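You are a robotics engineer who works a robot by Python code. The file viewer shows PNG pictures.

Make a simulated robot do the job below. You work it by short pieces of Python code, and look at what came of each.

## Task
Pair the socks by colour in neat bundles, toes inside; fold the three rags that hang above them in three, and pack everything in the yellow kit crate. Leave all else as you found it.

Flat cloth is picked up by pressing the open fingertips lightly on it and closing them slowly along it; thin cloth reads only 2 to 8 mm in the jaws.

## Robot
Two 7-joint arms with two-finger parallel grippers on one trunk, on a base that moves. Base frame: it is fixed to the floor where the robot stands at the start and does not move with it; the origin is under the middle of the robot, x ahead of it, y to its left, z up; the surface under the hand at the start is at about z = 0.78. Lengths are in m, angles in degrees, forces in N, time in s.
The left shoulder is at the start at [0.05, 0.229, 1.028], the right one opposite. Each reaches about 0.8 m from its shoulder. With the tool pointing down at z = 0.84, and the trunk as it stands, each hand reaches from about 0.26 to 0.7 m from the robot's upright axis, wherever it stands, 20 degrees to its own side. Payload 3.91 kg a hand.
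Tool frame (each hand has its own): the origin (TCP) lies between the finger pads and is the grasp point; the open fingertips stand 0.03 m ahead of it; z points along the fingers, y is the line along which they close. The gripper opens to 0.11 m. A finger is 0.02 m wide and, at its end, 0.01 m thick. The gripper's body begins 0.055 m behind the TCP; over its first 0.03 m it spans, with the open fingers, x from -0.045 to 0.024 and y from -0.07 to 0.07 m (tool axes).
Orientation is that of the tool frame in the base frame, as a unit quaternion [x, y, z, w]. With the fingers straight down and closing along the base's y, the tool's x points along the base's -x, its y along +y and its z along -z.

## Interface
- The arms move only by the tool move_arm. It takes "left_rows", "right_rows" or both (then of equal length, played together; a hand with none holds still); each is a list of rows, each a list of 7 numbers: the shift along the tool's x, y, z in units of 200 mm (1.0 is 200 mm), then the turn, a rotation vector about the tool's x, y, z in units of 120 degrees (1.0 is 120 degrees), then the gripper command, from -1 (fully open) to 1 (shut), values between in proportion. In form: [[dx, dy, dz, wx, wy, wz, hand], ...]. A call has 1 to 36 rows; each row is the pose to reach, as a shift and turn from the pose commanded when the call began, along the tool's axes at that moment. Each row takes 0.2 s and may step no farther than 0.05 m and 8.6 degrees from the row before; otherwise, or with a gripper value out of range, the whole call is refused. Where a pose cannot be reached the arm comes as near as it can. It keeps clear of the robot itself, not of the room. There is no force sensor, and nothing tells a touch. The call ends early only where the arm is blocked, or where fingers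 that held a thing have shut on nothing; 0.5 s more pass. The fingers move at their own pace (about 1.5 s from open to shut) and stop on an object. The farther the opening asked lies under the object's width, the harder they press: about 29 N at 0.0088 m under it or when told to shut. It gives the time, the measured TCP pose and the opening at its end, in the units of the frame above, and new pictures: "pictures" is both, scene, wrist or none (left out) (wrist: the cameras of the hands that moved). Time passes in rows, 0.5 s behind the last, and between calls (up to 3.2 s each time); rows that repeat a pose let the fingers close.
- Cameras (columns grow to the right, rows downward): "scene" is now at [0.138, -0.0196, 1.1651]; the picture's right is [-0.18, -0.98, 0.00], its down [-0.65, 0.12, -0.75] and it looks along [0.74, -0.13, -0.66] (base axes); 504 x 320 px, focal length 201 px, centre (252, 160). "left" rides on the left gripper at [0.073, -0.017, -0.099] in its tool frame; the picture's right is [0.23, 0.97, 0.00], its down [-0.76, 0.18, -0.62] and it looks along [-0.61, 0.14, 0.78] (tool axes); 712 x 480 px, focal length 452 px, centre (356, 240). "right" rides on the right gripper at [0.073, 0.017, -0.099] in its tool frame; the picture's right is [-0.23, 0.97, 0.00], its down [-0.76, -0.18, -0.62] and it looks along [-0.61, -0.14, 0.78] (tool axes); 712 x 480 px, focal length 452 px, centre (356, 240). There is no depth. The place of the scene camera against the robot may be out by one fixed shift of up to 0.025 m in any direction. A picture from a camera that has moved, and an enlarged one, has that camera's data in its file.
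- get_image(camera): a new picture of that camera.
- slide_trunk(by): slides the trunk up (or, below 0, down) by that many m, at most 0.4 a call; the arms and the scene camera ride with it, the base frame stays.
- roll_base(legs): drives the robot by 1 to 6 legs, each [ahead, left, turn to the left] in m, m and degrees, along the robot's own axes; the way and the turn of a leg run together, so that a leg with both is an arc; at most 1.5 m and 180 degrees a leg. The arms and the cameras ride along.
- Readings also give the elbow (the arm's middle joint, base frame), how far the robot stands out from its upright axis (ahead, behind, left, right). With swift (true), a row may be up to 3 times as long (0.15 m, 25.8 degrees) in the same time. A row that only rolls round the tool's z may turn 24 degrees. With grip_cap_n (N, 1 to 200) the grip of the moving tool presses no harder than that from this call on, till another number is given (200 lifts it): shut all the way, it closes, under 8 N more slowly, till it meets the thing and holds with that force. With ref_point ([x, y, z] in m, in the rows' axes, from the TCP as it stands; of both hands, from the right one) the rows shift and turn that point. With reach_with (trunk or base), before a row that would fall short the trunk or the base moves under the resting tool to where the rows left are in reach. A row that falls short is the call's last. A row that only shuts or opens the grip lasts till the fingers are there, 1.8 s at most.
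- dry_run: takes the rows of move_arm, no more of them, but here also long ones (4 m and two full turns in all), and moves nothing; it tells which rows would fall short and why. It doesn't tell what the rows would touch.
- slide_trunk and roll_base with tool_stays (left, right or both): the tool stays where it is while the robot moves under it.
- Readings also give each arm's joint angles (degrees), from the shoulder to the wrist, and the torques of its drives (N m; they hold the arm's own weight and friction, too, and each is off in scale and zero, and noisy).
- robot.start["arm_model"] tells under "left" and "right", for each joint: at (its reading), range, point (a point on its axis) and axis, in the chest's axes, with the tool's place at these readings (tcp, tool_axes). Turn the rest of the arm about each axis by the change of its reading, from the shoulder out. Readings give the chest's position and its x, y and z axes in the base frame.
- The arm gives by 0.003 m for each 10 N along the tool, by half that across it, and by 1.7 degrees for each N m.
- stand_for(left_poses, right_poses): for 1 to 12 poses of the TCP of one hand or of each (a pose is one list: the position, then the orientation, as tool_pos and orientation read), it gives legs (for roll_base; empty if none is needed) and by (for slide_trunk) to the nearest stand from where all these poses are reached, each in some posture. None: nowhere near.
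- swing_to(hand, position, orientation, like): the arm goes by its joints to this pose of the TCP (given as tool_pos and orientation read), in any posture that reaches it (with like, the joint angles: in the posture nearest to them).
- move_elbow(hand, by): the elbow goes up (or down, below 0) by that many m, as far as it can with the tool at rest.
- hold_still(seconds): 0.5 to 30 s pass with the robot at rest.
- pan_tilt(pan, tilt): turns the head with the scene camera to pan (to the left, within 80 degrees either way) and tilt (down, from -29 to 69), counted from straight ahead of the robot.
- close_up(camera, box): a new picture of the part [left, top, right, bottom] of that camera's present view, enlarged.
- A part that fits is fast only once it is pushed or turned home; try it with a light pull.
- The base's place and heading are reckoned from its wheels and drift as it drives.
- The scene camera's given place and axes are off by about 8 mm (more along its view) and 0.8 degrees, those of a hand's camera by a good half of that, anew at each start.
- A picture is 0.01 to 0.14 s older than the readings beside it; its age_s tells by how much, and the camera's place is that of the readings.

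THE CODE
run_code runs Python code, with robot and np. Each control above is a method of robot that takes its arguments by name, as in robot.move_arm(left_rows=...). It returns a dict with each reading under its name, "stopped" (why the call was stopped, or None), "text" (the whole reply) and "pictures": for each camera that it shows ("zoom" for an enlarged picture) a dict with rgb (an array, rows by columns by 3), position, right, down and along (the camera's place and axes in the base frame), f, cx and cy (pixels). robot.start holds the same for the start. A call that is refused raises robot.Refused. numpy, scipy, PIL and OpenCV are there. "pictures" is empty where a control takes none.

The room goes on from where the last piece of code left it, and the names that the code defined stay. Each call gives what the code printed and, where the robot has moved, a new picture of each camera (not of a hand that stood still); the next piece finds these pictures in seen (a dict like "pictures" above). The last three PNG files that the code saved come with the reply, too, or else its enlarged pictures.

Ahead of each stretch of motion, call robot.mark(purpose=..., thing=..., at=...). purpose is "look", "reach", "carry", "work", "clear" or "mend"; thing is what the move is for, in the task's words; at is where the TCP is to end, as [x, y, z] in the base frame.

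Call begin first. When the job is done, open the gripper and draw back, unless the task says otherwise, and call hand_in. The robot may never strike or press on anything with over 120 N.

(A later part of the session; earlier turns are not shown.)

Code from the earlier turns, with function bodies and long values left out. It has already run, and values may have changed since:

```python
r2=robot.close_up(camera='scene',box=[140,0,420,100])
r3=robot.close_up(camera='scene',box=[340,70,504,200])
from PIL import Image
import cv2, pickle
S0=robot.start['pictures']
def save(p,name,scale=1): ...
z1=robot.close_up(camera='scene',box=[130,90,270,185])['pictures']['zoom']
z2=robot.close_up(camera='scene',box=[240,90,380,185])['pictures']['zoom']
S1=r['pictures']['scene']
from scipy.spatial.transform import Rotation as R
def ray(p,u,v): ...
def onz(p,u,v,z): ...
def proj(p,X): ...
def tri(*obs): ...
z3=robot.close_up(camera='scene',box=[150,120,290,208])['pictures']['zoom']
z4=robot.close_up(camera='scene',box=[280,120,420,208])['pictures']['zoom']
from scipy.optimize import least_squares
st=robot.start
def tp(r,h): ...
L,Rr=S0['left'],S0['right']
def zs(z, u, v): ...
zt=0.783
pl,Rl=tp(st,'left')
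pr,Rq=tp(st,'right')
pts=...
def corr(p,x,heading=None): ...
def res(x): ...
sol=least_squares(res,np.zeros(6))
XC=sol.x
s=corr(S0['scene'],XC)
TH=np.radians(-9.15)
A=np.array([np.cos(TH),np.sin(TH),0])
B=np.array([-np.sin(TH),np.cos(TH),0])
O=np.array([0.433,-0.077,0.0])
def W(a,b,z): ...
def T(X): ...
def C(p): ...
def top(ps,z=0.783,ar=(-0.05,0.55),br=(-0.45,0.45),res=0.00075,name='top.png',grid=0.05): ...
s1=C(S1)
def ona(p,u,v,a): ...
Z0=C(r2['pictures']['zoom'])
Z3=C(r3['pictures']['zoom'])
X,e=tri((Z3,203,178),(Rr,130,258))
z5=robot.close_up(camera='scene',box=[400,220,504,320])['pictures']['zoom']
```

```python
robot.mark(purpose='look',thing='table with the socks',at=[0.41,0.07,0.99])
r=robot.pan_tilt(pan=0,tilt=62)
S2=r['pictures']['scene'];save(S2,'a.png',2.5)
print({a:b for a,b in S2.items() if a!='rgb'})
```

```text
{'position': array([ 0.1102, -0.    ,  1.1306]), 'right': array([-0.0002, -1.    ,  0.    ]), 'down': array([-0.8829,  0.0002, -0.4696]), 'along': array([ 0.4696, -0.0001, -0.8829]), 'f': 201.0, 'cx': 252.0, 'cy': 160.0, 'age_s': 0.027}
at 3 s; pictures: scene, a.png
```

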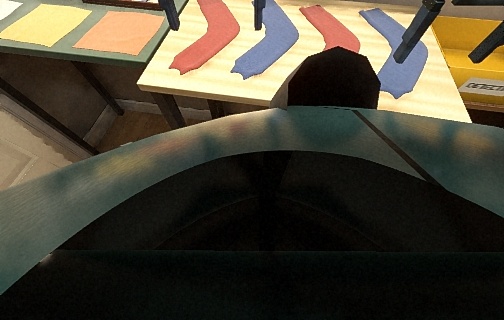

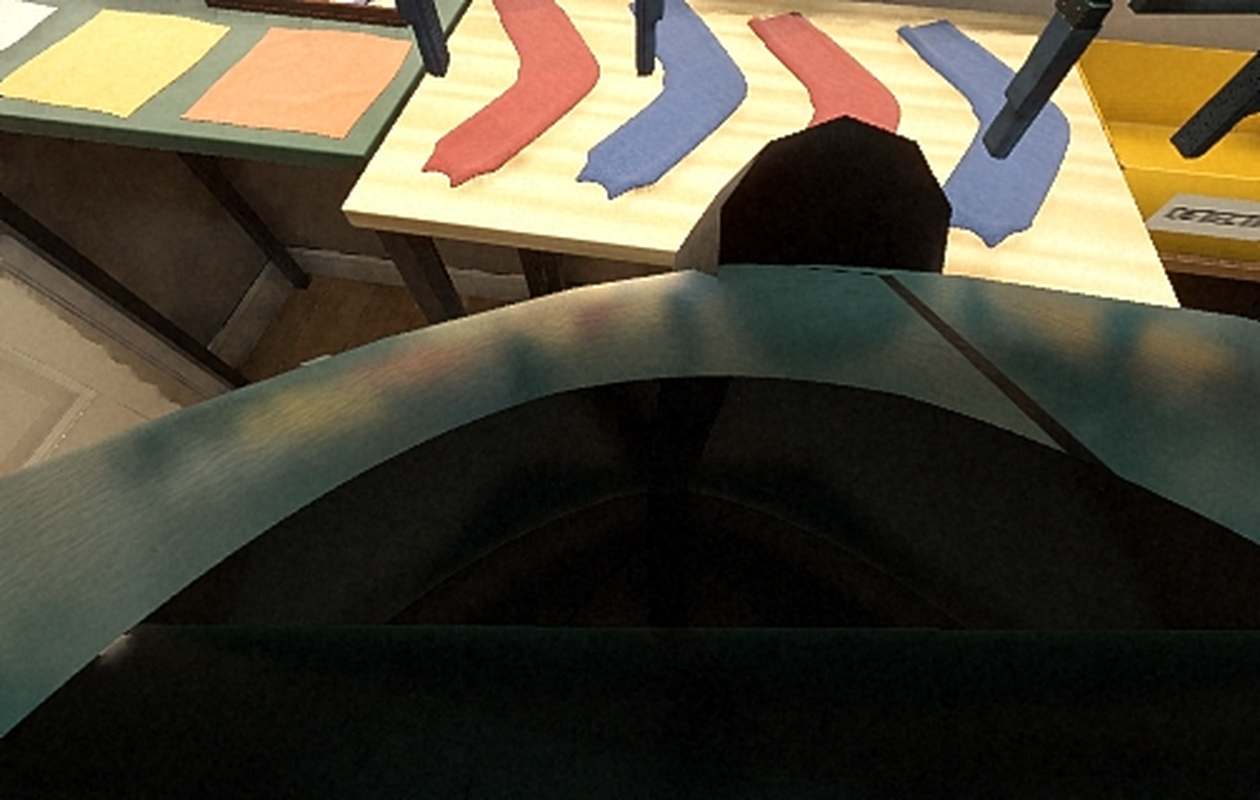

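```python
AM=st['arm_model']
def fk(h,q,full=False):
    m=AM[h];Rm=np.eye(3);t=np.zeros(3);P=[]
    for i in range(7):
        ax=np.array(m['axis'][i]);ax=ax/np.linalg.norm(ax);p=np.array(m['point'][i])
        P.append(Rm@p+t)
        Ri=R.from_rotvec(ax*np.radians(q[i]-m['at'][i])).as_matrix()
        t=t+Rm@(p-Ri@p);Rm=Rm@Ri
    pos=Rm@np.array(m['tcp'])+t;Ro=Rm@np.array(m['tool_axes']).T
    return (pos,Ro,P) if full else (pos,Ro)
for h in ('left','right'):
    p,Ro,P=fk(h,AM[h]['at'],True);print([round(float(np.linalg.norm(a-b)),3) for a,b in [(P[1],P[3]),(P[3],P[5]),(P[5],p),(P[1],P[5])]])
    for e in (2,20,40,144):
        q=list(AM[h]['at']);q[3]=e;p,Ro,P=fk(h,q,True);print(e,np.linalg.norm(P[1]-P[5]))
def ori(yaw=0,pitch=0,roll=0):
    # table frame. yaw: turn about vertical (left +); pitch: fingers lean to the hand's 'forward' (about closing axis); roll: fingers lean to the hand's left
    return R.from_euler('z',np.degrees(TH)+yaw,degrees=True)*R.from_euler('y',-pitch,degrees=True)*R.from_euler('x',roll,degrees=True)*R.from_quat([0,1,0,0])
print(ori(0,30).apply([0,0,1]),ori(0,0,30).apply([0,0,1]))
def ik(h,pos,Ro,stand,q0):
    # stand: a,b,heading(table),chest z
    Rc=R.from_euler('z',np.degrees(TH)+stand[2],degrees=True);c=W(stand[0],stand[1],stand[3])
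    p=Rc.inv().apply(pos-c);Rt=(Rc.inv()*Ro).as_matrix()
    rg=np.array(AM[h]['range'],float);lo,hi=rg[:,0]+3,rg[:,1]-3
    q0=np.clip(q0,lo+.1,hi-.1)
    def f(q):
        a,b=fk(h,q);return np.concatenate([(a-p)*1000,R.from_matrix(b@Rt.T).as_rotvec()*300,(q-q0)*0.005])
    s_=least_squares(f,q0,bounds=(lo,hi),max_nfev=60)
    return s_.x,np.linalg.norm(f(s_.x)[:6])
for stand in [(-0.27,0.03,0,1.03),(-0.27,0.03,25,1.03),(-0.22,0.03,25,1.03)]:
    print(stand)
    for h,a,b,yaw,pit in [('right',0.41,0.31,30,25),('right',0.41,-0.22,30,25),('left',0.08,0.3,-20,0),('left',0.08,-0.23,-20,0),('left',0.08,-0.23,-20,20),('right',0.32,-0.55,0,0)]:
        q,e=ik(h,W(a,b,0.81),ori(yaw,pit),stand,np.array(AM[h]['at']));print(h,a,b,np.round(q),round(e,1))
```

```text
[0.311, 0.301, 0.19, 0.423]
2 0.6106039921256556
20 0.6076855022826435
40 0.5869137584445798
144 0.22677721688934777
[0.311, 0.301, 0.19, 0.362]
2 0.6105888038818864
20 0.6076625789985782
40 0.5868828845432384
144 0.2267234310007554
[ 0.4936 -0.0795 -0.866 ] [ 0.0795  0.4936 -0.866 ]
(-0.27, 0.03, 0, 1.03)
right 0.41 0.31 [ -63.  144.   61.  110.  -95.   30. -133.] 397.3
right 0.41 -0.22 [ -63.  144.   38.   83.  -72.   31. -169.] 77.1
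left 0.08 0.3 [ 114.   66. -124.  128.   91.  -75.   38.] 0.0
left 0.08 -0.23 [ 84. -20. -90.  71.  84. -85.  71.] 54.0
left 0.08 -0.23 [ 80. -20. -90.  81.  60. -85.  80.] 37.1
right 0.32 -0.55 [ -63.  127.   35.   65.  -71.   62. -169.] 106.6
(-0.27, 0.03, 25, 1.03)
right 0.41 0.31 [ -63.  144.   52.   94.  -92.   37. -126.] 214.5
right 0.41 -0.22 [ -62.  104.   46.   89.  -90.   49. -169.] 24.9
left 0.08 0.3 [ 106.   28. -115.  105.  100.  -70.   27.] 0.0
left 0.08 -0.23 [ 77. -20. -90.  88.  77. -77.  63.] 171.6
left 0.08 -0.23 [ 67. -20. -90.  94.  50. -77.  66.] 145.2
right 0.32 -0.55 [  51.   98.  -65.   72.  -90.   75. -169.] 92.5
(-0.22, 0.03, 25, 1.03)
right 0.41 0.31 [ -63.  144.   53.   99.  -95.   39. -120.] 200.0
right 0.41 -0.22 [ -35.  100.   19.   99.  -90.   48. -169.] 8.1
left 0.08 0.3 [ 108.   34. -117.  116.   97.  -69.   33.] 0.0
left 0.08 -0.23 [ 74. -20. -90.  94.  74. -80.  68.] 165.3
left 0.08 -0.23 [ 57. -20. -90. 100.  41. -84.  67.] 142.0
right 0.32 -0.55 [ -63.   75.   65.   78. -104.   88. -169.] 87.3
at 3 s; pictures: none, as the robot has not moved
```

```python
def _rot(ax,t):
    K=np.array([[0,-ax[2],ax[1]],[ax[2],0,-ax[0]],[-ax[1],ax[0],0]]);return np.eye(3)+np.sin(t)*K+(1-np.cos(t))*K@K
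MD={h:dict(ax=[np.array(a)/np.linalg.norm(a) for a in AM[h]['axis']],p=[np.array(a) for a in AM[h]['point']],at=np.array(AM[h]['at']),tcp=np.array(AM[h]['tcp']),R=R.from_matrix(np.array(AM[h]['tool_axes']).T).as_matrix(),rg=np.array(AM[h]['range'],float)) for h in AM}
def fkj(h,q):
    m=MD[h];Rm=np.eye(3);t=np.zeros(3);P=[];Ax=[]
    for i in range(7):
        p=m['p'][i];P.append(Rm@p+t);Ax.append(Rm@m['ax'][i])
        Ri=_rot(m['ax'][i],np.radians(q[i]-m['at'][i]));t=t+Rm@(p-Ri@p);Rm=Rm@Ri
    pos=Rm@m['tcp']+t;P=np.array(P);Ax=np.array(Ax)
    J=np.vstack([np.cross(Ax,pos-P).T,Ax.T*0.3])
    return pos,Rm@m['R'],J,P
def ikc(h,p,Rt,q0,it=60,ns=0.05):
    m=MD[h];lo,hi=m['rg'][:,0]+2,m['rg'][:,1]-2;q=np.clip(np.array(q0,float),lo,hi);mid=(lo+hi)/2;hw=(hi-lo)/2
    for k in range(it):
        a,b,J,P=fkj(h,q);e=np.concatenate([p-a,0.3*R.from_matrix(Rt@b.T).as_rotvec()])
        if np.linalg.norm(e)<3e-4 and k>3: break
        e=e*min(1,0.1/max(np.linalg.norm(e),1e-9));act=np.ones(7)
        for _ in range(3):
            Ja=J*act;Jp=Ja.T@np.linalg.inv(Ja@Ja.T+1e-4*np.eye(6))
            g=-((q-mid)/hw)**5*ns*act*(k<it-15)
            dq=np.degrees(Jp@e+(np.eye(7)-Jp@Ja)@g)*act
            bad=((q+dq<lo)&(dq<0)&(q-lo<0.5))|((q+dq>hi)&(dq>0)&(hi-q<0.5))
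            if not bad.any(): break
            act[bad]=0
        q=np.clip(q+dq*min(1,20/max(abs(dq).max(),1e-9)),lo,hi)
    a,b,J,P=fkj(h,q);e=np.concatenate([p-a,0.3*R.from_matrix(Rt@b.T).as_rotvec()])
    return q,np.linalg.norm(e)*1000,P[3]
def tochest(pos,Ro,stand):
    Rc=R.from_euler('z',np.degrees(TH)+stand[2],degrees=True);c=W(stand[0],stand[1],stand[3])
    return Rc.inv().apply(pos-c),(Rc.inv()*Ro).as_matrix()
rng=np.random.default_rng(0)
def ikall(h,pos,Ro,stand,n=14):
    p,Rt=tochest(pos,Ro,stand);out=[];best=1e9
    for k in range(n):
        rg=MD[h]['rg'];q0=rng.uniform(rg[:,0],rg[:,1]) if k else MD[h]['at']
        q,e,el=ikc(h,p,Rt,q0);best=min(best,e)
        if e<1: out.append((q,el))
    return out,best
stand=(-0.25,0.03,25,1.03)
for h,a,b,yaw,pit in [('right',0.41,0.31,30,25),('right',0.41,-0.22,0,25),('left',0.08,0.3,-20,0),('left',0.08,-0.23,-20,20),('right',0.32,-0.55,0,0)]:
    o,be=ikall(h,W(a,b,0.81),ori(yaw,pit),stand);print(h,a,b,round(be,1))
    for q,el in o[:6]: print('   ',np.round(q),el)
```

```text
right 0.41 0.31 8.2
right 0.41 -0.22 0.0
    [ -40.  117.   13.   94.  -91.   41. -130.] [ 0.1589 -0.5028  0.0983]
    [-47. 110.  26.  94.  82. -49.  50.] [ 0.1447 -0.5178  0.0641]
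    [125.   8. 142.  94.  75.  27. 113.] [ 0.3087 -0.2869  0.1619]
    [123.   7. 139.  94.  79.  29. 112.] [ 0.314  -0.2776  0.1563]
    [ 24.  46.   6.  94.  35. -98.  20.] [ 0.1554 -0.4516 -0.1893]
    [ 125.   74. -141.   94.   79.  -54.   49.] [ 0.1378 -0.524   0.042 ]
left 0.08 0.3 0.0
    [ 104.   32. -113.  109.   97.  -72.   29.] [0.3172 0.3756 0.0602]
    [  68.   32.  -70.  110.   75. -103.   27.] [ 0.3054  0.3783 -0.0949]
    [ 120.   23. -132.  109.  110.  -56.   25.] [0.3097 0.3357 0.1331]
left 0.08 -0.23 212.2
right 0.32 -0.55 0.0
    [-57.  92.  46.  43.  99. -83. -21.] [ 0.0783 -0.5383  0.0019]
    [  22.   70.   23.   43.   42. -103.  -28.] [ 0.1049 -0.5225 -0.0856]
    [ 110.   88. -120.   43.   97.  -84.  -21.] [ 0.0778 -0.5384 -0.0004]
    [ 79.  46.  87.  43. 103.  92. 116.] [ 0.2465 -0.4669 -0.036 ]
    [ 121.   56.  132.   43. -157.  -67.  -51.] [ 0.1951 -0.4942  0.0718]
    [ 81.  46.  88.  43. 101.  91. 116.] [ 0.2477 -0.4665 -0.0317]
at 3 s; pictures: none, as the robot has not moved
```

```python
print('wall foot',[T(onz(s,u/3,v/3,0)) for u,v in [(750,622),(400,625),(1000,621)]])
print('leg feet',[T(onz(s,u/3,v/3,0)) for u,v in [(553,861),(985,859),(573,644),(599,644),(930,642),(950,632),(985,739),(1160,737),(1195,750),(135,810),(250,645)]])
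raw=top([s,C(z1),C(z2)],res=0.001)
def masks(raw):
    f=raw.astype(float);r_,g_,b_=f[...,0],f[...,1],f[...,2]
    red=(r_>1.55*g_)&(r_>110);blue=(b_>1.15*r_)&(b_>85)
    return red,blue
from scipy import ndimage as ndi
red,blue=masks(raw)
SO={}
for nm,m in (('red',red),('blue',blue)):
    m=ndi.binary_opening(m,iterations=1);m[:, :70]=0
    for k,(x0,x1) in enumerate([(70,450),(430,900)] if nm=='blue' else [(70,300),(400,650)]):
        mm=m.copy();mm[:,:x0]=0;mm[:,x1:]=0
        print(nm,k+1,[(a,round(0.45-np.nonzero(mm[int(round((0.55-a)*1000))])[0].min()/1000,3),round(0.45-np.nonzero(mm[int(round((0.55-a)*1000))])[0].max()/1000,3)) for a in (0.08,0.1,0.15,0.2,0.25,0.3,0.35,0.4)])
import itertools,time
def feas(h,a,b,yaw,pit,stand,z=0.81,n=4):
    o,be=ikall(h,W(a,b,z),ori(yaw,pit),stand,n);return round(be)
t0=time.time()
for a0,hd,b0 in itertools.product((-0.27,-0.21),(0,15,30),(0.06,0.14,0.22)):
    stand=(a0,b0,hd,1.03)
    print(stand,[feas('right',0.41,b,30,15,stand) for b in (0.315,-0.03)],[feas('left',0.085,b,-25,0,stand) for b in (0.295,-0.055)])
print(time.time()-t0)
```

```text
wall foot [array([0.4994, 0.0384, 0.    ]), array([0.4946, 0.8395, 0.    ]), array([ 0.4997, -0.5324,  0.    ])]
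leg feet [array([0.0186, 0.3683, 0.    ]), array([ 0.0207, -0.3628,  0.    ]), array([0.4429, 0.4311, 0.    ]), array([0.4426, 0.3732, 0.    ]), array([ 0.4449, -0.3611,  0.    ]), array([ 0.4707, -0.4115,  0.    ]), array([ 0.2265, -0.421 ,  0.    ]), array([ 0.2295, -0.7618,  0.    ]), array([ 0.2041, -0.8158,  0.    ]), array([0.1005, 1.1438, 0.    ]), array([0.4431, 1.1518, 0.    ])]
red 1 [(0.08, np.float64(0.325), np.float64(0.248)), (0.1, np.float64(0.325), np.float64(0.238)), (0.15, np.float64(0.308), np.float64(0.214)), (0.2, np.float64(0.285), np.float64(0.192)), (0.25, np.float64(0.276), np.float64(0.178)), (0.3, np.float64(0.293), np.float64(0.193)), (0.35, np.float64(0.326), np.float64(0.224)), (0.4, np.float64(0.354), np.float64(0.257))]
red 2 [(0.08, np.float64(-0.028), np.float64(-0.106)), (0.1, np.float64(-0.025), np.float64(-0.115)), (0.15, np.float64(-0.044), np.float64(-0.137)), (0.2, np.float64(-0.065), np.float64(-0.157)), (0.25, np.float64(-0.069), np.float64(-0.168)), (0.3, np.float64(-0.048), np.float64(-0.149)), (0.35, np.float64(-0.016), np.float64(-0.116)), (0.4, np.float64(0.01), np.float64(-0.082))]
blue 1 [(0.08, np.float64(0.163), np.float64(0.093)), (0.1, np.float64(0.159), np.float64(0.077)), (0.15, np.float64(0.145), np.float64(0.049)), (0.2, np.float64(0.117), np.float64(0.023)), (0.25, np.float64(0.098), np.float64(0.005)), (0.3, np.float64(0.109), np.float64(0.016)), (0.35, np.float64(0.138), np.float64(0.043)), (0.4, np.float64(0.147), np.float64(0.07))]
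blue 2 [(0.08, np.float64(-0.196), np.float64(-0.272)), (0.1, np.float64(-0.2), np.float64(-0.282)), (0.15, np.float64(-0.213), np.float64(-0.307)), (0.2, np.float64(-0.238), np.float64(-0.33)), (0.25, np.float64(0.02), np.float64(-0.344)), (0.3, np.float64(0.02), np.float64(-0.287)), (0.35, np.float64(-0.207), np.float64(-0.3)), (0.4, np.float64(-0.183), np.float64(-0.27))]
(-0.27, 0.06, 0, 1.03) [135, 0] [0, 0]
(-0.27, 0.14, 0, 1.03) [84, 0] [0, 0]
(-0.27, 0.22, 0, 1.03) [58, 0] [0, 109]
(-0.27, 0.06, 15, 1.03) [85, 0] [0, 2]
(-0.27, 0.14, 15, 1.03) [29, 0] [0, 158]
(-0.27, 0.22, 15, 1.03) [0, 0] [0, 289]
(-0.27, 0.06, 30, 1.03) [166, 0] [0, 166]
(-0.27, 0.14, 30, 1.03) [0, 0] [0, 222]
(-0.27, 0.22, 30, 1.03) [0, 0] [0, 274]
(-0.21, 0.06, 0, 1.03) [115, 0] [0, 0]
(-0.21, 0.14, 0, 1.03) [163, 0] [0, 0]
(-0.21, 0.22, 0, 1.03) [91, 0] [0, 151]
(-0.21, 0.06, 15, 1.03) [29, 0] [0, 0]
(-0.21, 0.14, 15, 1.03) [0, 0] [0, 149]
(-0.21, 0.22, 15, 1.03) [0, 0] [0, 251]
(-0.21, 0.06, 30, 1.03) [0, 0] [0, 150]
(-0.21, 0.14, 30, 1.03) [68, 0] [0, 234]
(-0.21, 0.22, 30, 1.03) [0, 0] [0, 353]
3.200488328933716
at 3 s; pictures: top.png
```

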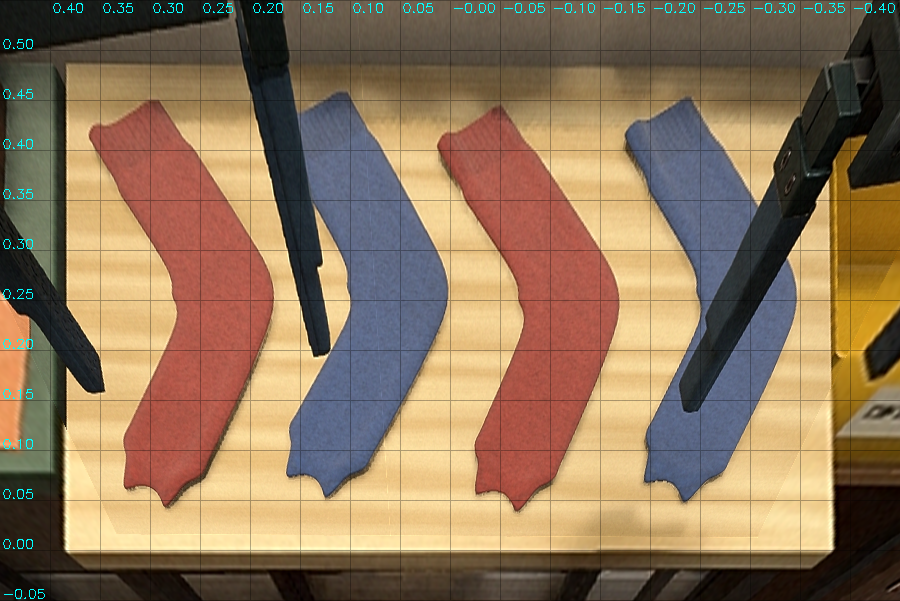

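```python
from scipy.interpolate import PchipInterpolator, CubicHermiteSpline
LAST=[r];CMD={};GR={'left':-1.0,'right':-1.0}
def upd(r,sync=()):
    LAST[0]=r
    for h in sync: CMD[h]=tp(r,h)
    return r
upd(r,('left','right'))
def brief(r=None):
    r=r or LAST[0]
    print('t',r['time'],'stopped',r['stopped'],'stand',stand_now(r))
    for h in ('left','right'):
        p,Ro=tp(r,h);print(' ',h,T(p),'cmd',T(CMD[h][0]),'w',r[h+'_grip_width'],'q',r[h+'_joint angles'],'tq',r[h+'_joint torques'])
def stand_now(r=None):
    r=r or LAST[0];x,y,hd=r['robot x, y, heading'];t=T([x,y,0]);return (round(float(t[0]),4),round(float(t[1]),4),round(hd-float(np.degrees(TH)),2),r['chest position'][2])
def leg_to(a,b,hd=0):
    x,y,h0=LAST[0]['robot x, y, heading'];d=R.from_euler('z',-h0,degrees=True).apply(W(a,b,0)-np.array([x,y,0]))[:2]
    th=np.radians(hd+np.degrees(TH)-h0)
    M=np.eye(2) if abs(th)<1e-6 else np.array([[np.sin(th),-(1-np.cos(th))],[1-np.cos(th),np.sin(th)]])/th
    v=np.linalg.solve(M,d);return [float(v[0]),float(v[1]),float(np.degrees(th))]
def roll(a,b,hd=0):
    r=robot.roll_base(legs=[leg_to(a,b,hd)]);upd(r,('left','right'));return r
def gw(w): return float(np.clip(1-2*w/0.11,-1,1))
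def C(p):
    hd=LAST[0]['robot x, y, heading'][2];x=XC.copy();x[:3]=R.from_euler('z',hd,degrees=True).apply(XC[:3]);return corr(p,x)
robot.mark(purpose='look',thing='socks',at=[0.41,0.07,0.99])
upd(robot.pan_tilt(pan=-6,tilt=42))
robot.mark(purpose='reach',thing='blue sock',at=list(W(0.085,-0.225,0.81)))
r=roll(-0.295,-0.09);brief();print(r['stands out'])
S3=C(r['pictures']['scene']);_=top(S3)
```

```text
t 6.1 stopped None stand (-0.2971, -0.0921, 0.35, 1.0284)
  left [ 0.1115 -0.0225  0.987 ] cmd [ 0.1115 -0.0225  0.987 ] w 0.11 q [124.5, 24.9, -104.9, 100.0, 121.1, -86.2, 69.7] tq [11.86, 0.9, 5.26, -2.55, -0.04, 0.25, -0.09]
  right [ 0.0949 -0.3664  0.9484] cmd [ 0.0949 -0.3664  0.9484] w 0.11 q [-25.0, 133.0, 29.0, 114.8, -55.1, 72.6, -140.3] tq [5.92, 8.01, 4.67, -2.88, 0.07, 0.0, 0.04]
[0.46, 0.3, 0.41, 0.52]
at 6 s; pictures: scene, right, left, top.png
```

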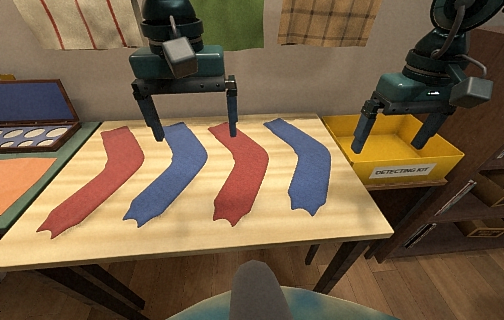

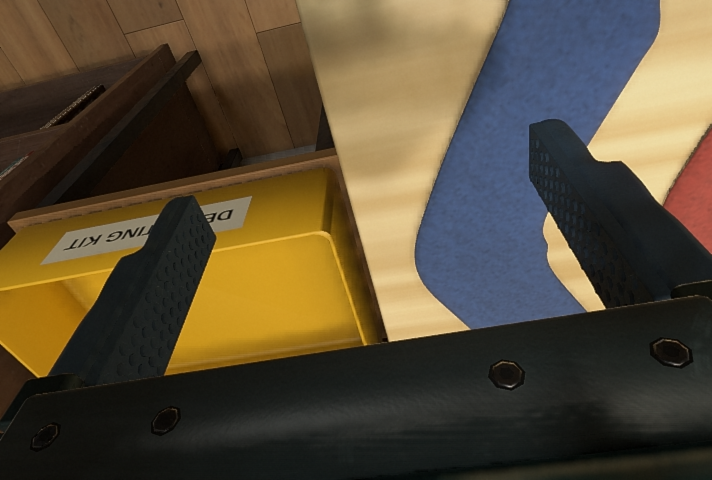

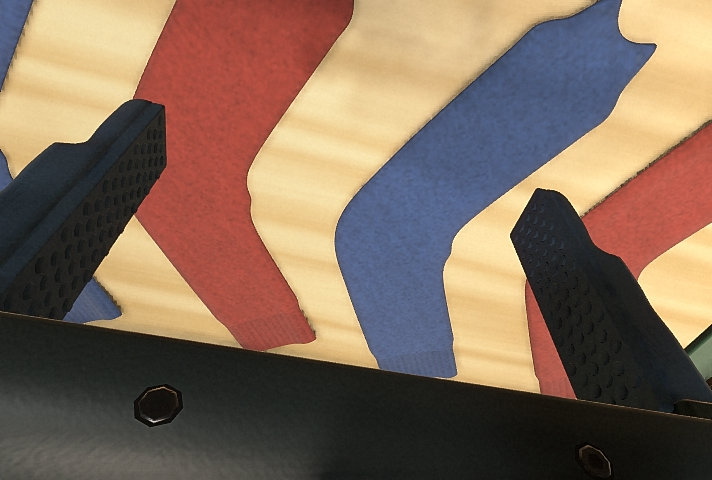

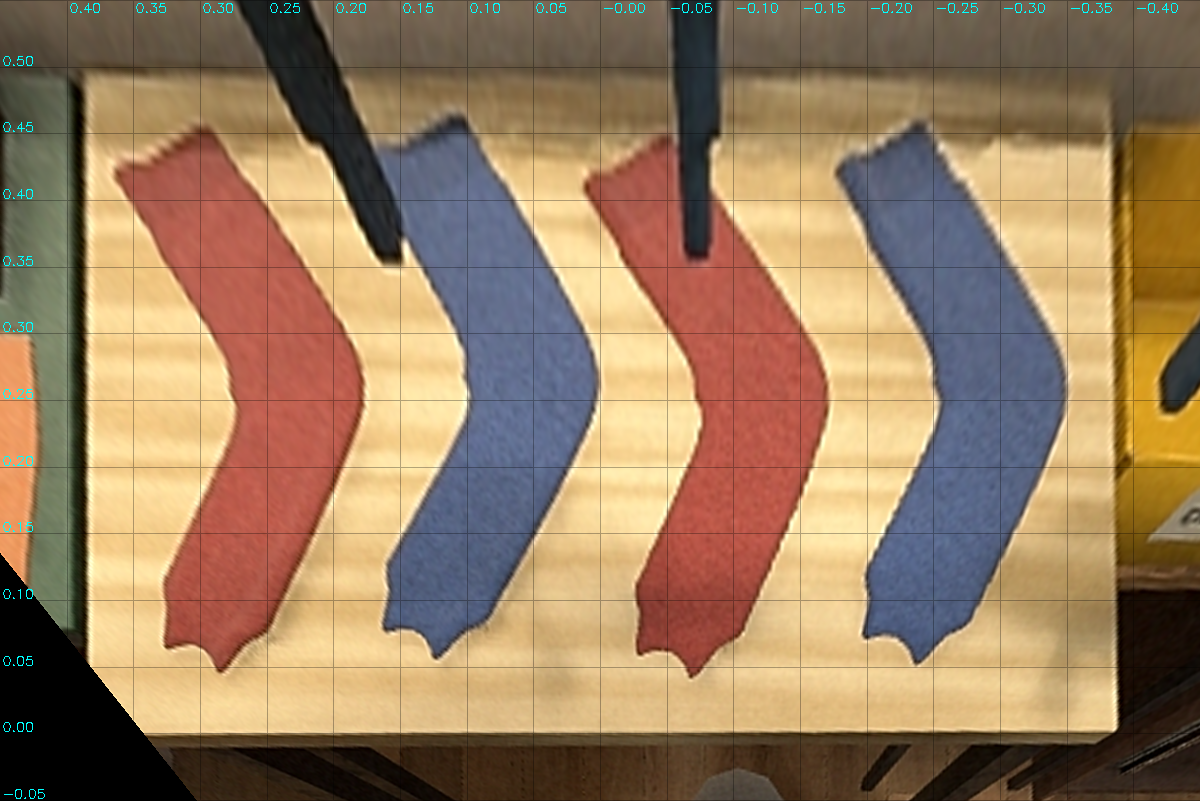

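```python
def zoom(box,cam='scene',name=None,sc=2):
    z=robot.close_up(camera=cam,box=box)['pictures']['zoom']
    if name: save(z,name,sc)
    return C(z) if cam=='scene' else z
zc=zoom([320,95,480,197],name='a.png')
zr=zoom([190,0,390,127],name='b.png')
W3R=seen['right'];W3L=seen['left']
_=top([W3L],name='c.png')
```

```text
at 6 s; pictures: a.png, b.png, c.png
```

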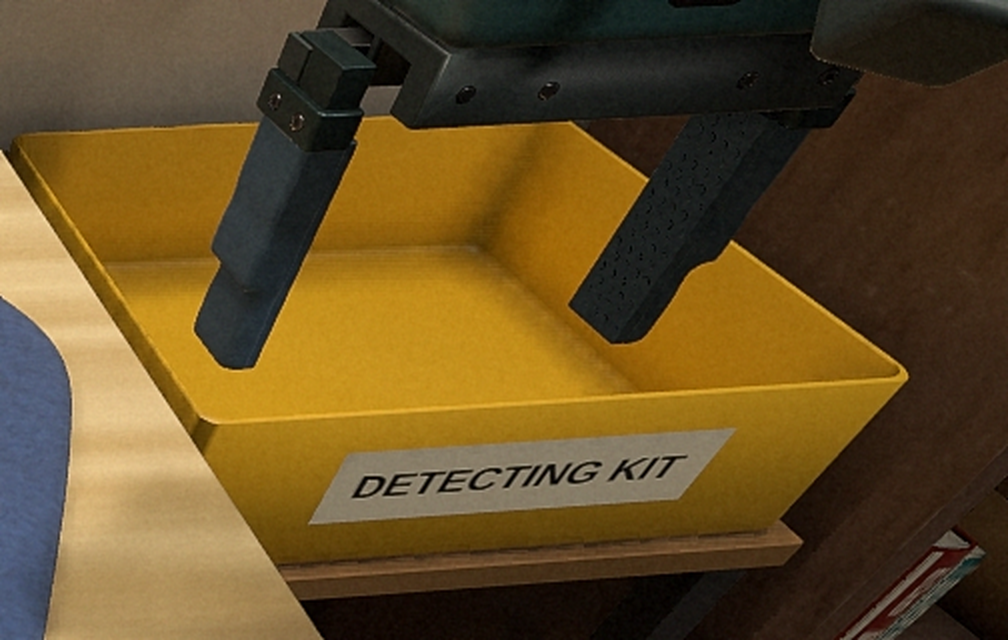

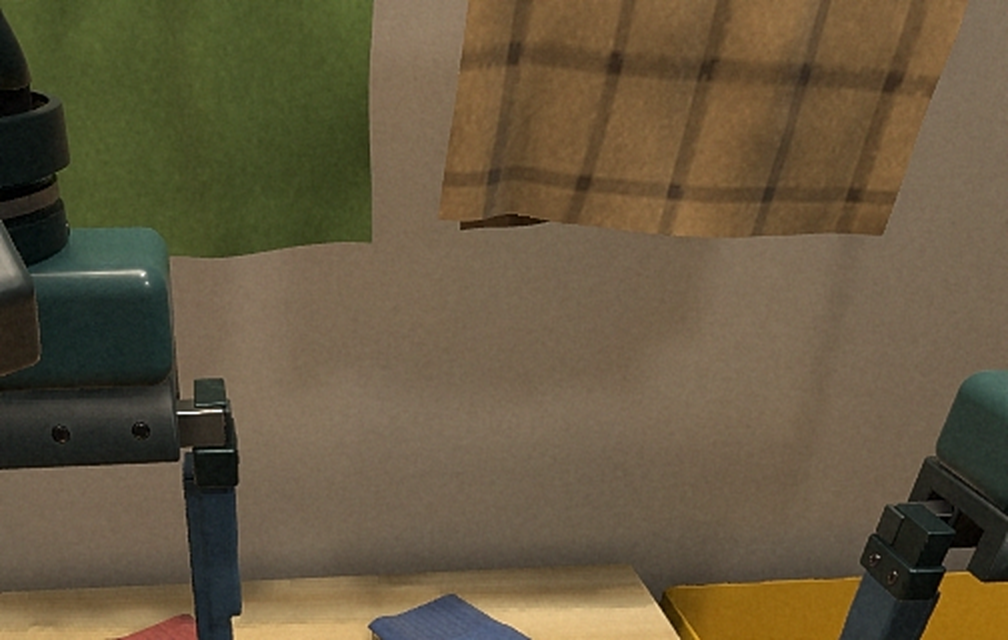

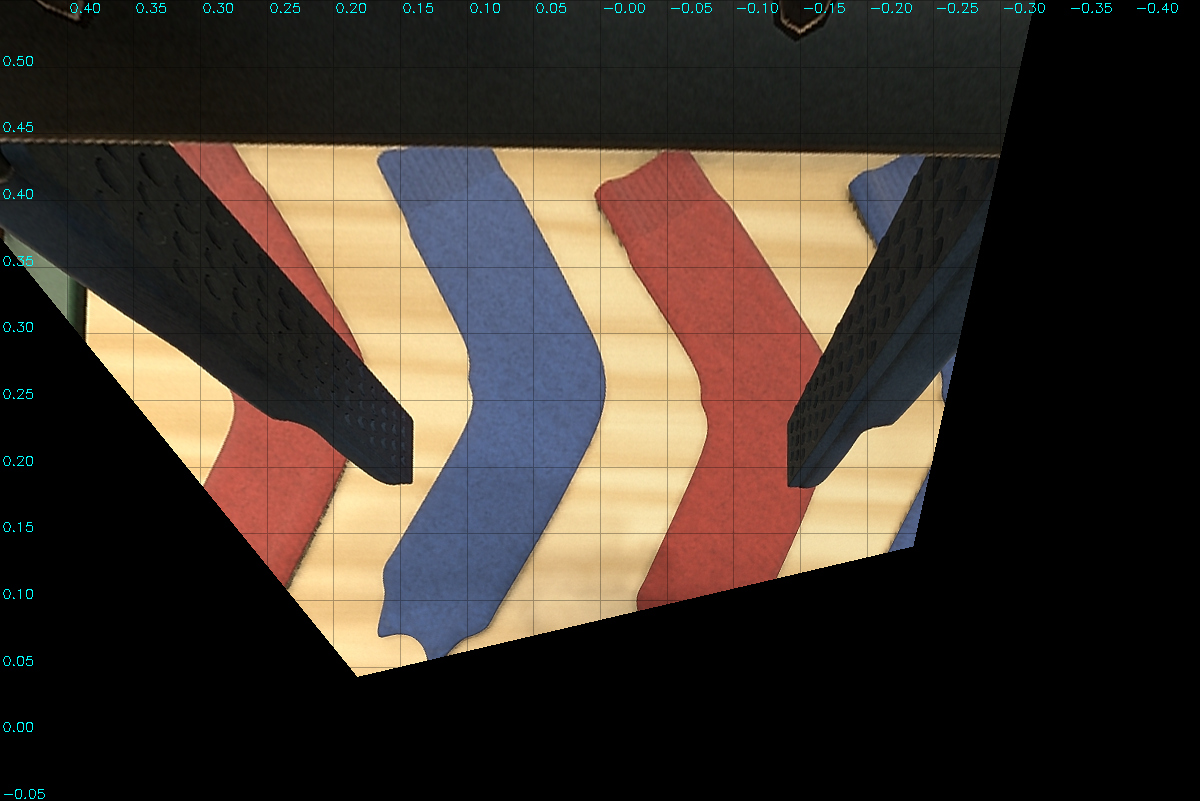

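```python
def tt(n,*o):
    X,e=tri(*o);print(n,T(X),e);return T(X)
tt('rimFL',(zc,103,211),(W3R,329,233),(Z3,204,177))
tt('rimFR',(zc,453,188),(Z3,458,173))
tt('botFR',(zc,386,264),(Z3,408,230),(W3R,15,232))
tt('botBR',(zc,239,123),(Z3,296,136))
tt('label1',(zc,155,262),(W3R,243,227))
tt('label2',(zc,368,214),(W3R,42,263))
tt('label3',(zc,340,249),(W3R,66,232))
tt('label4',(zc,175,226),(W3R,251,196))
for z in (0.76,0.77,0.78): print(z,[T(onz(zc,u,v,z)) for u,v in [(103,211),(453,188),(283,60),(7,68)]])
c3,c4=corr(z3,XC),corr(z4,XC)
tt('green r',(zr,186,121),(c4,88,245),(Z0,311,71))
tt('brown l',(zr,220,109),(c4,123,235),(Z0,331,66))
tt('brown x',(zr,337,96),(c4,244,227))
tt('white r',(S3,137,43),(c3,267,240))
def mkrows(h,wps,rate=1.0):
    """wps: list of (row index, pos, rot, grip); starts at the commanded pose"""
    p0,R0=CMD[h];ts=[0];P=[np.zeros(3)];V=[np.zeros(3)];G=[GR[h]]
    for t,p,Ro,g in wps:
        ts.append(t);P.append(P[-1] if p is None else R0.inv().apply(np.array(p)-p0));V.append(V[-1] if Ro is None else (R0.inv()*Ro).as_rotvec());G.append(G[-1] if g is None else g)
    ts=np.array(ts,float);Y=np.hstack([P,V])
    d=PchipInterpolator(ts,Y).derivative()(ts) if len(ts)>2 else np.array([Y[1]-Y[0]]*2)/ts[1]
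    d[0]*=0.5;d[-1]*=0.25
    k=np.arange(1,int(ts[-1])+1);Yk=CubicHermiteSpline(ts,Y,d)(k);Gk=np.interp(k,ts,G)
    rows=np.hstack([Yk[:,:3]/0.2,Yk[:,3:]/np.radians(120),Gk[:,None]])
    Z=np.vstack([np.zeros(6),Yk]);Rs=R.from_rotvec(Z[:,3:])
    ms=np.linalg.norm(np.diff(Z[:,:3],axis=0),axis=1).max();mr=np.degrees((Rs[:-1].inv()*Rs[1:]).magnitude().max())
    return rows,ms,mr
def rowpose(h,row):
    p0,R0=CMD[h];return p0+R0.apply(np.array(row[:3])*0.2),R0*R.from_rotvec(np.array(row[3:6])*np.radians(120))
def build(left=None,right=None):
    k=1.0
    while True:
        out={};ok=True
        for h,w in (('left',left),('right',right)):
            if w is None: continue
            w2=[(t*k,)+tuple(x) for t,*x in w];w2[-1]=(int(np.ceil(w2[-1][0]-1e-6)),)+w2[-1][1:]
            rows,ms,mr=mkrows(h,w2);out[h]=rows;ok&=(ms<0.0495 and mr<8.5)
        if ok: break
        k*=1.06
    n=max(len(v) for v in out.values())
    return {h:np.vstack([v]+[v[-1:]]*(n-len(v))) for h,v in out.items()}
def dry(left=None,right=None):
    o=build(left,right);r=robot.dry_run(**{h+'_rows':v.tolist() for h,v in o.items()});print(len(list(o.values())[0]),'rows',r['text']);return r
def go(left=None,right=None,**kw):
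    o=build(left,right);r=robot.move_arm(**{h+'_rows':v.tolist() for h,v in o.items()},**kw)
    for h,v in o.items():
        CMD[h]=rowpose(h,v[-1]);GR[h]=float(v[-1][6])
    upd(r)
    if r['stopped']:
        print('STOPPED',r['stopped'],r['text'])
        for h in o: CMD[h]=tp(r,h)
    return r
toeB2=(0.083,-0.233);cuffB2=(0.418,-0.222)
_=dry(left=[(8,W(*toeB2,0.86),ori(-24,0),gw(.045)),(11,W(*toeB2,0.81),None,None),(17,W(0.0,-0.233,0.97),None,None)],right=[(10,W(0.39,-0.23,0.86),ori(30,22),gw(.045)),(11,W(0.407,-0.228,0.81),None,None),(17,W(0.33,-0.222,0.97),None,None)])
```

```text
rimFL [ 0.238  -0.4237  0.7483] [0.0018, 0.0007, 0.0019]
rimFR [ 0.2437 -0.7817  0.7466] [0.0011, 0.0011]
botFR [ 0.2345 -0.7781  0.6466] [0.0039, 0.0036, 0.0076]
botBR [ 0.5019 -0.7737  0.646 ] [0.0026, 0.0026]
label1 [ 0.2995 -0.5575  0.6089] [0.0071, 0.0071]
label2 [ 0.2175 -0.6784  0.7441] [0.0023, 0.0023]
label3 [ 0.2227 -0.6886  0.6892] [0.0029, 0.0029]
label4 [ 0.1802 -0.4573  0.7771] [0.0075, 0.0075]
0.76 [array([ 0.2286, -0.4155,  0.76  ]), array([ 0.2302, -0.761 ,  0.76  ]), array([ 0.4749, -0.7605,  0.76  ]), array([ 0.488 , -0.4145,  0.76  ])]
0.77 [array([ 0.2185, -0.4074,  0.77  ]), array([ 0.2201, -0.7442,  0.77  ]), array([ 0.4586, -0.7437,  0.77  ]), array([ 0.4713, -0.4064,  0.77  ])]
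0.78 [array([ 0.2084, -0.3993,  0.78  ]), array([ 0.2099, -0.7274,  0.78  ]), array([ 0.4422, -0.7269,  0.78  ]), array([ 0.4547, -0.3983,  0.78  ])]
green r [ 0.422  -0.1754  1.021 ] [0.0037, 0.0051, 0.0031]
brown l [ 0.4419 -0.2158  1.0262] [0.0038, 0.0057, 0.004]
brown x [ 0.4512 -0.3463  1.0354] [0.004, 0.004]
white r [0.3115 0.1046 1.0605] [0.0, 0.0]
19 rows right hand would fall short: row 7, 8, 9, 10, 11, 12, 13, 14, 15, 16, 17, 18, 19 (row 7: joint 1, 2 at its end (1 is at the shoulder); short by 0.006 m and 0.0 degrees; another posture of the arm reaches the last pose; with reach_with the robot looks for a place from which the rows are in reach)
at 6 s; pictures: scene
```

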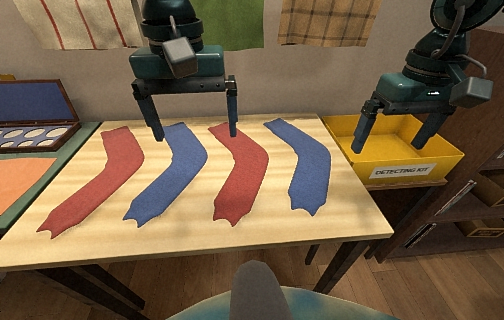

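```python
stand=stand_now()
def track(h,q0,poses,stand,verbose=True):
    q=np.array(q0,float);p,Rt,_,_=fkj(h,q);out=[]
    for pos,Ro in poses:
        p1,R1=tochest(pos,Ro,stand);rv=R.from_matrix(Rt.T@R1).as_rotvec();n=int(max(np.linalg.norm(p1-p)/0.03,np.linalg.norm(rv)/0.1,1))+1;worst=0
        for k in range(1,n+1):
            q,e,el=ikc(h,p+(p1-p)*k/n,Rt@R.from_rotvec(rv*k/n).as_matrix(),q,it=25);worst=max(worst,e)
        p,Rt=p1,R1;out.append((q,worst))
        if verbose: print('    ',T(pos),np.round(q),round(worst,1),'elbow',np.round(el,2))
    return out
pre=(W(0.22,-0.28,0.97),ori(20,15))
o,be=ikall('right',*pre,stand,40)
fam={}
for q,el in o:
    key=(q[1]>90,q[5]>0,q[2]>0);fam.setdefault(key,[]).append((q,el))
qn=np.array(LAST[0]['right_joint angles'])
for key,l in fam.items():
    print(key,[(np.round(q).tolist(),round(el[2],2)) for q,el in l[:4]])
    if not key[0] and key[2]:
        q=min(l,key=lambda x:abs(x[1][2]-0.05))[0]
        track('right',q,[(W(0.407,-0.228,0.81),ori(30,22)),(W(0.33,-0.222,0.97),ori(30,22)),(W(0.2,-0.25,0.82),ori(0,65)),(W(0.25,-0.3,0.82),ori(0,0)),(W(0.35,-0.45,0.82),ori(0,10)),(W(0.2,-0.25,0.82),ori(70,0))],stand)
        print(' swing');
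        for t in np.linspace(0,1,7):
            p,Rt,J,P=fkj('right',qn+(q-qn)*t);print('   ',p+[stand[0],stand[1],stand[3]],np.round(Rt[:,2],2),np.round(P[3]+[stand[0],stand[1],stand[3]],2))
```

```text
(np.True_, np.True_, np.True_) [([-44.0, 145.0, 48.0, 96.0, -61.0, 64.0, -155.0], np.float64(0.18)), ([-44.0, 145.0, 47.0, 96.0, -60.0, 63.0, -155.0], np.float64(0.18)), ([-44.0, 145.0, 48.0, 96.0, -61.0, 64.0, -155.0], np.float64(0.18))]
(np.True_, np.False_, np.True_) [([-45.0, 144.0, 49.0, 96.0, 118.0, -65.0, 26.0], np.float64(0.18)), ([-63.0, 137.0, 76.0, 96.0, 102.0, -80.0, 32.0], np.float64(0.1)), ([-44.0, 145.0, 48.0, 96.0, 119.0, -64.0, 25.0], np.float64(0.18)), ([-44.0, 145.0, 48.0, 96.0, 119.0, -64.0, 25.0], np.float64(0.18))]
(np.False_, np.False_, np.False_) [([143.0, 29.0, -144.0, 96.0, 129.0, -57.0, 20.0], np.float64(0.21)), ([92.0, 42.0, -70.0, 96.0, 85.0, -99.0, 33.0], np.float64(0.02)), ([143.0, 29.0, -144.0, 96.0, 130.0, -56.0, 19.0], np.float64(0.21)), ([82.0, 38.0, -56.0, 96.0, 77.0, -107.0, 31.0], np.float64(-0.02))]
(np.False_, np.True_, np.False_) [([128.0, 40.0, -120.0, 96.0, -69.0, 71.0, -151.0], np.float64(0.15)), ([84.0, 40.0, -59.0, 96.0, -101.0, 105.0, -148.0], np.float64(-0.01)), ([110.0, 44.0, -95.0, 96.0, -83.0, 85.0, -148.0], np.float64(0.08)), ([124.0, 42.0, -114.0, 96.0, -73.0, 75.0, -150.0], np.float64(0.13))]
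at 6 s; pictures: none, as the robot has not moved
```

```python
for like in ([115,42,-103,96,102,-80,30],[115,42,-103,96,-78,80,-150]):
    q,e,el=ikc('right',*tochest(*pre,stand),like);print(np.round(q),e)
    track('right',q,[(W(0.407,-0.228,0.81),ori(30,22)),(W(0.33,-0.222,0.97),ori(30,22)),(W(0.2,-0.25,0.82),ori(0,65)),(W(0.25,-0.3,0.82),ori(0,0)),(W(0.35,-0.45,0.82),ori(0,10)),(W(0.2,-0.25,0.82),ori(70,0))],stand)
    print(' swing');
    for t in np.linspace(0,1,9):
        p,Rt,J,P=fkj('right',qn+(q-qn)*t);print('   ',p+[stand[0],stand[1],stand[3]],np.round(Rt[:,2],2),np.round(P[3]+[stand[0],stand[1],stand[3]],2))
```

```text
[ 116.   43. -102.   96.  101.  -81.   32.] 0.005035026153566476
     [ 0.407 -0.228  0.81 ] [ 87.  11. -93.  34.  94. -64.  -8.] 0.0 elbow [ 0.36 -0.27 -0.02]
     [ 0.33  -0.222  0.97 ] [102.  26. -88.  67.  93. -79.  12.] 0.0 elbow [ 0.33 -0.35  0.06]
     [ 0.2  -0.25  0.82] [ 72.  48. -98. 127.   1. -78.  95.] 0.0 elbow [ 0.26 -0.45 -0.07]
     [ 0.25 -0.3   0.82] [ 86.  37. -87.  79.  87. -90.  43.] 0.0 elbow [ 0.31 -0.4  -0.02]
     [ 0.35 -0.45  0.82] [ 86.  36. -85.  46.  84. -80.  10.] 0.0 elbow [ 0.31 -0.39 -0.02]
     [ 0.2  -0.25  0.82] [ 87.  37. -89.  92.  88. -89. -14.] 0.0 elbow [ 0.31 -0.4  -0.01]
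 swing
    [ 0.0934 -0.3694  0.9489] [-0.01  0.   -1.  ] [-0.14 -0.54  1.22]
    [ 0.1257 -0.3728  1.003 ] [ 0.29  0.5  -0.81] [-0.21 -0.58  1.19]
    [ 0.1693 -0.412   1.0752] [ 0.65  0.67 -0.35] [-0.25 -0.61  1.14]
    [ 0.209  -0.4808  1.1143] [0.87 0.49 0.05] [-0.25 -0.63  1.08]
    [ 0.2533 -0.5239  1.0939] [0.97 0.22 0.12] [-0.22 -0.63  1.02]
    [ 0.2992 -0.4951  1.0399] [ 0.99  0.13 -0.1 ] [-0.17 -0.62  1.  ]
    [ 0.3163 -0.4072  0.9918] [ 0.87  0.22 -0.44] [-0.1  -0.6   1.01]
    [ 0.2846 -0.32    0.9662] [ 0.59  0.27 -0.76] [-0.05 -0.56  1.06]
    [ 0.2188 -0.2832  0.97  ] [ 0.24  0.09 -0.97] [-0.03 -0.52  1.13]
[ 116.   43. -102.   96.  -79.   81. -148.] 0.014181846834289682
     [ 0.407 -0.228  0.81 ] [  93.   21. -105.   50.  -86.   56. -170.] 68.1 elbow [ 0.35 -0.32  0.01]
     [ 0.33  -0.222  0.97 ] [ 102.   26.  -88.   67.  -88.   79. -168.] 57.2 elbow [ 0.33 -0.35  0.06]
     [ 0.2  -0.25  0.82] [ 116.   23. -145.  126. -162.   73.  -44.] 19.5 elbow [ 0.32 -0.34  0.11]
     [ 0.25 -0.3   0.82] [ 104.   34. -116.   79.  -74.   75. -139.] 3.9 elbow [ 0.31 -0.39  0.06]
     [ 0.35 -0.45  0.82] [  93.   35. -104.   46.  -81.   73. -170.] 0.0 elbow [ 0.31 -0.39  0.01]
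     [ 0.2  -0.25  0.82] [  95.   44.  -99.  105.  -98.   84. -170.] 124.9 elbow [ 0.29 -0.43  0.02]
 swing
    [ 0.0934 -0.3694  0.9489] [-0.01  0.   -1.  ] [-0.14 -0.54  1.22]
    [ 0.0918 -0.4531  0.9696] [ 0.12  0.08 -0.99] [-0.21 -0.58  1.19]
    [ 0.0841 -0.5025  0.9597] [ 0.2   0.2  -0.96] [-0.25 -0.61  1.14]
    [ 0.0907 -0.5103  0.9319] [ 0.25  0.33 -0.91] [-0.25 -0.63  1.08]
    [ 0.1156 -0.4796  0.9071] [ 0.24  0.45 -0.86] [-0.22 -0.63  1.02]
    [ 0.1489 -0.423   0.8993] [ 0.2   0.51 -0.84] [-0.17 -0.62  1.  ]
    [ 0.1783 -0.3591  0.9098] [ 0.15  0.48 -0.87] [-0.1  -0.6   1.01]
    [ 0.2001 -0.3075  0.9335] [ 0.15  0.33 -0.93] [-0.05 -0.56  1.06]
    [ 0.2188 -0.2832  0.97  ] [ 0.24  0.09 -0.97] [-0.03 -0.52  1.13]
at 6 s; pictures: none, as the robot has not moved
```

```python
ZT=0.78
def tip(a,b,h,yaw=0,pitch=0,rl=0):
    Ro=ori(yaw,pitch,rl);return W(a,b,ZT+h+0.008*abs(np.sin(np.radians(pitch))))-Ro.apply([0,0,0.03]),Ro
def wp(t,a,b,h,yaw=0,pitch=0,w=None,rl=0):
    p,Ro=tip(a,b,h,yaw,pitch,rl);return (t,p,Ro,None if w is None else gw(w))
pre=(W(0.20,-0.30,0.97),ori(18,15))
robot.mark(purpose='reach',thing='blue sock',at=list(tip(0.419,-0.2225,0,30,22)[0]))
r=robot.swing_to(hand='right',position=list(pre[0]),orientation=list(pre[1].as_quat()),like=[116,44,-102,98,101,-81,32]);upd(r,('right',));brief()
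Lw=[wp(8,0.085,-0.229,0.04,-24,0,0.045)];Rw=[wp(8,0.412,-0.226,0.04,30,22,0.045)]
d=dry(Lw,Rw)
```

```text
t 11.3 stopped None stand (-0.2967, -0.0925, 0.35, 1.0283)
  left [ 0.1118 -0.0226  0.9872] cmd [ 0.1115 -0.0225  0.987 ] w 0.11 q [124.7, 24.9, -105.1, 100.0, 121.3, -86.1, 69.6] tq [11.76, 0.72, 5.05, -2.26, -0.01, 0.27, -0.05]
  right [ 0.2005 -0.3     0.9708] cmd [ 0.2005 -0.3     0.9708] w 0.11 q [113.6, 48.9, -98.0, 101.3, 98.4, -84.2, 34.8] tq [8.07, -2.81, 5.65, -1.64, -0.03, 0.12, 0.04]
8 rows every row is in reach
at 11 s; pictures: scene, right
```

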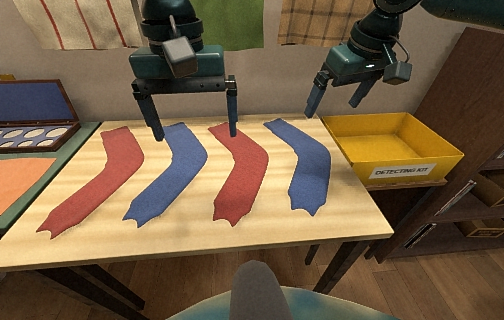

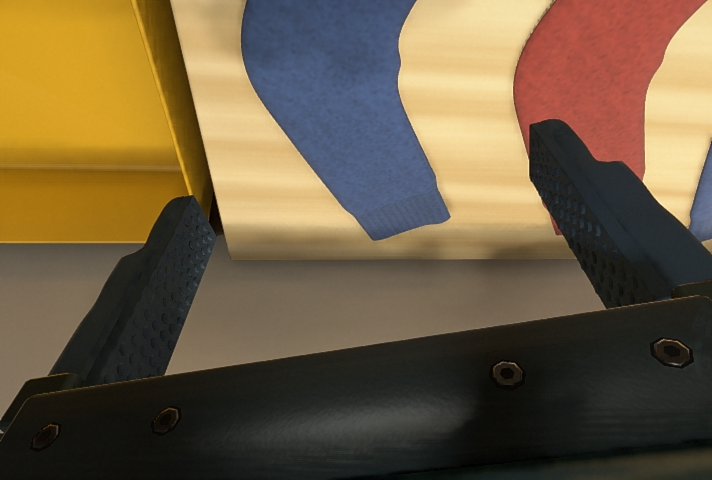

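```python
W4R=seen['right']
for u,v in [(375,240),(450,219)]: print(T(onz(W4R,u,v,0.783)))
r=go(Lw,Rw,pictures='both');brief();print(r['left_elbow'],r['right_elbow'])
P=r['pictures']
_=top(P['left'],ar=(0.0,0.2),br=(-0.35,-0.1),res=0.0004,name='a.png',grid=0.02)
_=top(P['right'],ar=(0.3,0.5),br=(-0.35,-0.1),res=0.0004,name='b.png',grid=0.02)
```

```text
[ 0.4539 -0.2483  0.783 ]
[ 0.4204 -0.1815  0.783 ]
t 13.5 stopped None stand (-0.2967, -0.0924, 0.35, 1.0282)
  left [ 0.0849 -0.2298  0.8493] cmd [ 0.085 -0.229  0.85 ] w 0.0452 q [107.3, -11.7, -106.4, 78.7, 111.5, -74.9, 60.7] tq [12.96, 3.7, 5.24, -1.4, -0.05, 0.33, -0.06]
  right [ 0.4012 -0.2307  0.8488] cmd [ 0.4023 -0.2316  0.8508] w 0.0451 q [91.6, 14.4, -95.6, 39.3, 97.3, -66.1, -5.8] tq [12.49, 0.64, 3.73, 0.08, 0.03, 0.35, 0.04]
[0.4819, -0.026, 1.1121] [0.432, -0.4581, 1.0339]
at 14 s; pictures: scene, right, left, a.png, b.png
```

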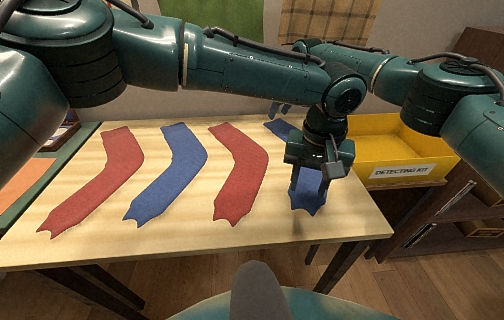

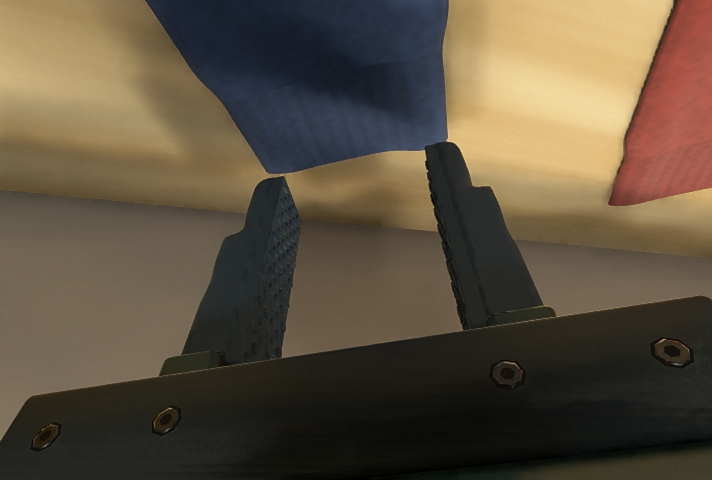

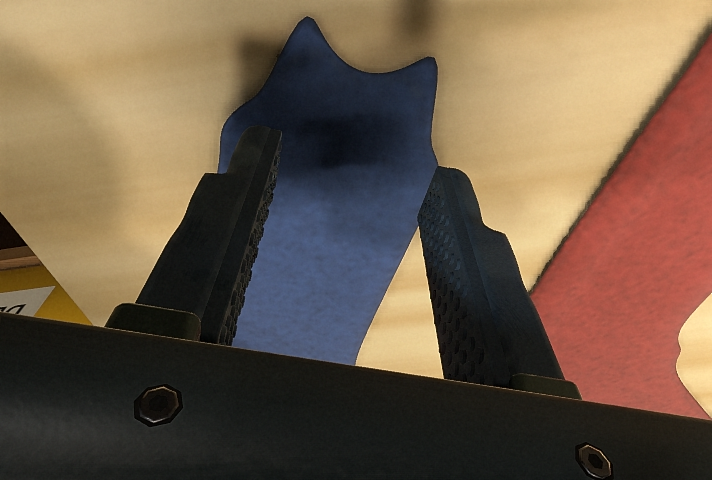

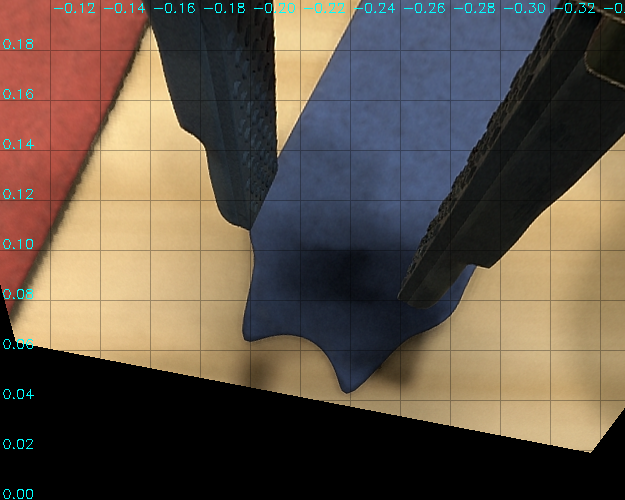

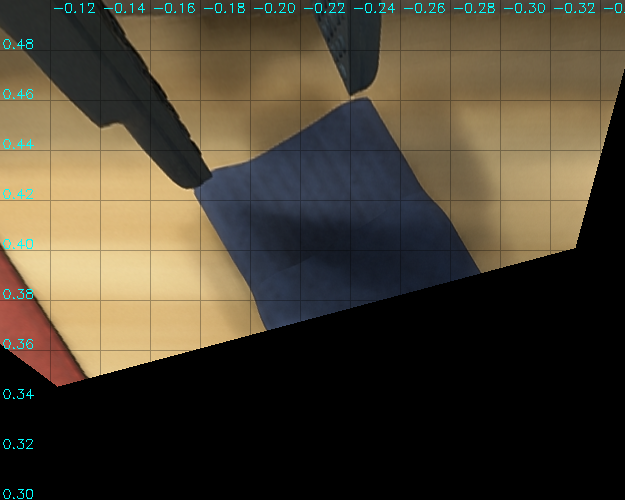

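```python
def force(h,r1,r0):
    q=r1[h+'_joint angles'];p,Rt,J,P=fkj(h,q);dt=np.array(r1[h+'_joint torques'])-np.array(r0[h+'_joint torques'])
    w=np.array([1,1,1,1,4,4,6.])
    return np.linalg.lstsq(J[:3].T*w[:,None],-dt*w,rcond=None)[0]
r0=LAST[0]
r=go([wp(3,0.079,-0.229,0.006,-24,0),wp(5,0.079,-0.229,-0.002,-24,0)],[wp(3,0.421,-0.224,0.006,30,22),wp(5,0.421,-0.224,-0.002,30,22)],pictures='wrist');brief()
print(force('left',r,r0),force('right',r,r0))
```

```text
t 14.7 stopped None stand (-0.2968, -0.0925, 0.35, 1.0288)
  left [ 0.079  -0.2288  0.8095] cmd [ 0.079 -0.229  0.808] w 0.0452 q [104.0, -12.6, -110.3, 79.9, 108.8, -70.4, 62.5] tq [10.84, 1.84, 4.08, -0.79, -0.02, 0.32, -0.03]
  right [ 0.4104 -0.2292  0.8122] cmd [ 0.4113 -0.2296  0.8088] w 0.0451 q [87.1, 10.2, -94.3, 30.9, 96.7, -63.2, -10.4] tq [8.96, 0.07, 2.2, 0.58, 0.06, 0.18, 0.1]
[0.77   0.5009 5.9433] [-1.1171 -1.0129  5.9865]
at 15 s; pictures: scene, right, left
```

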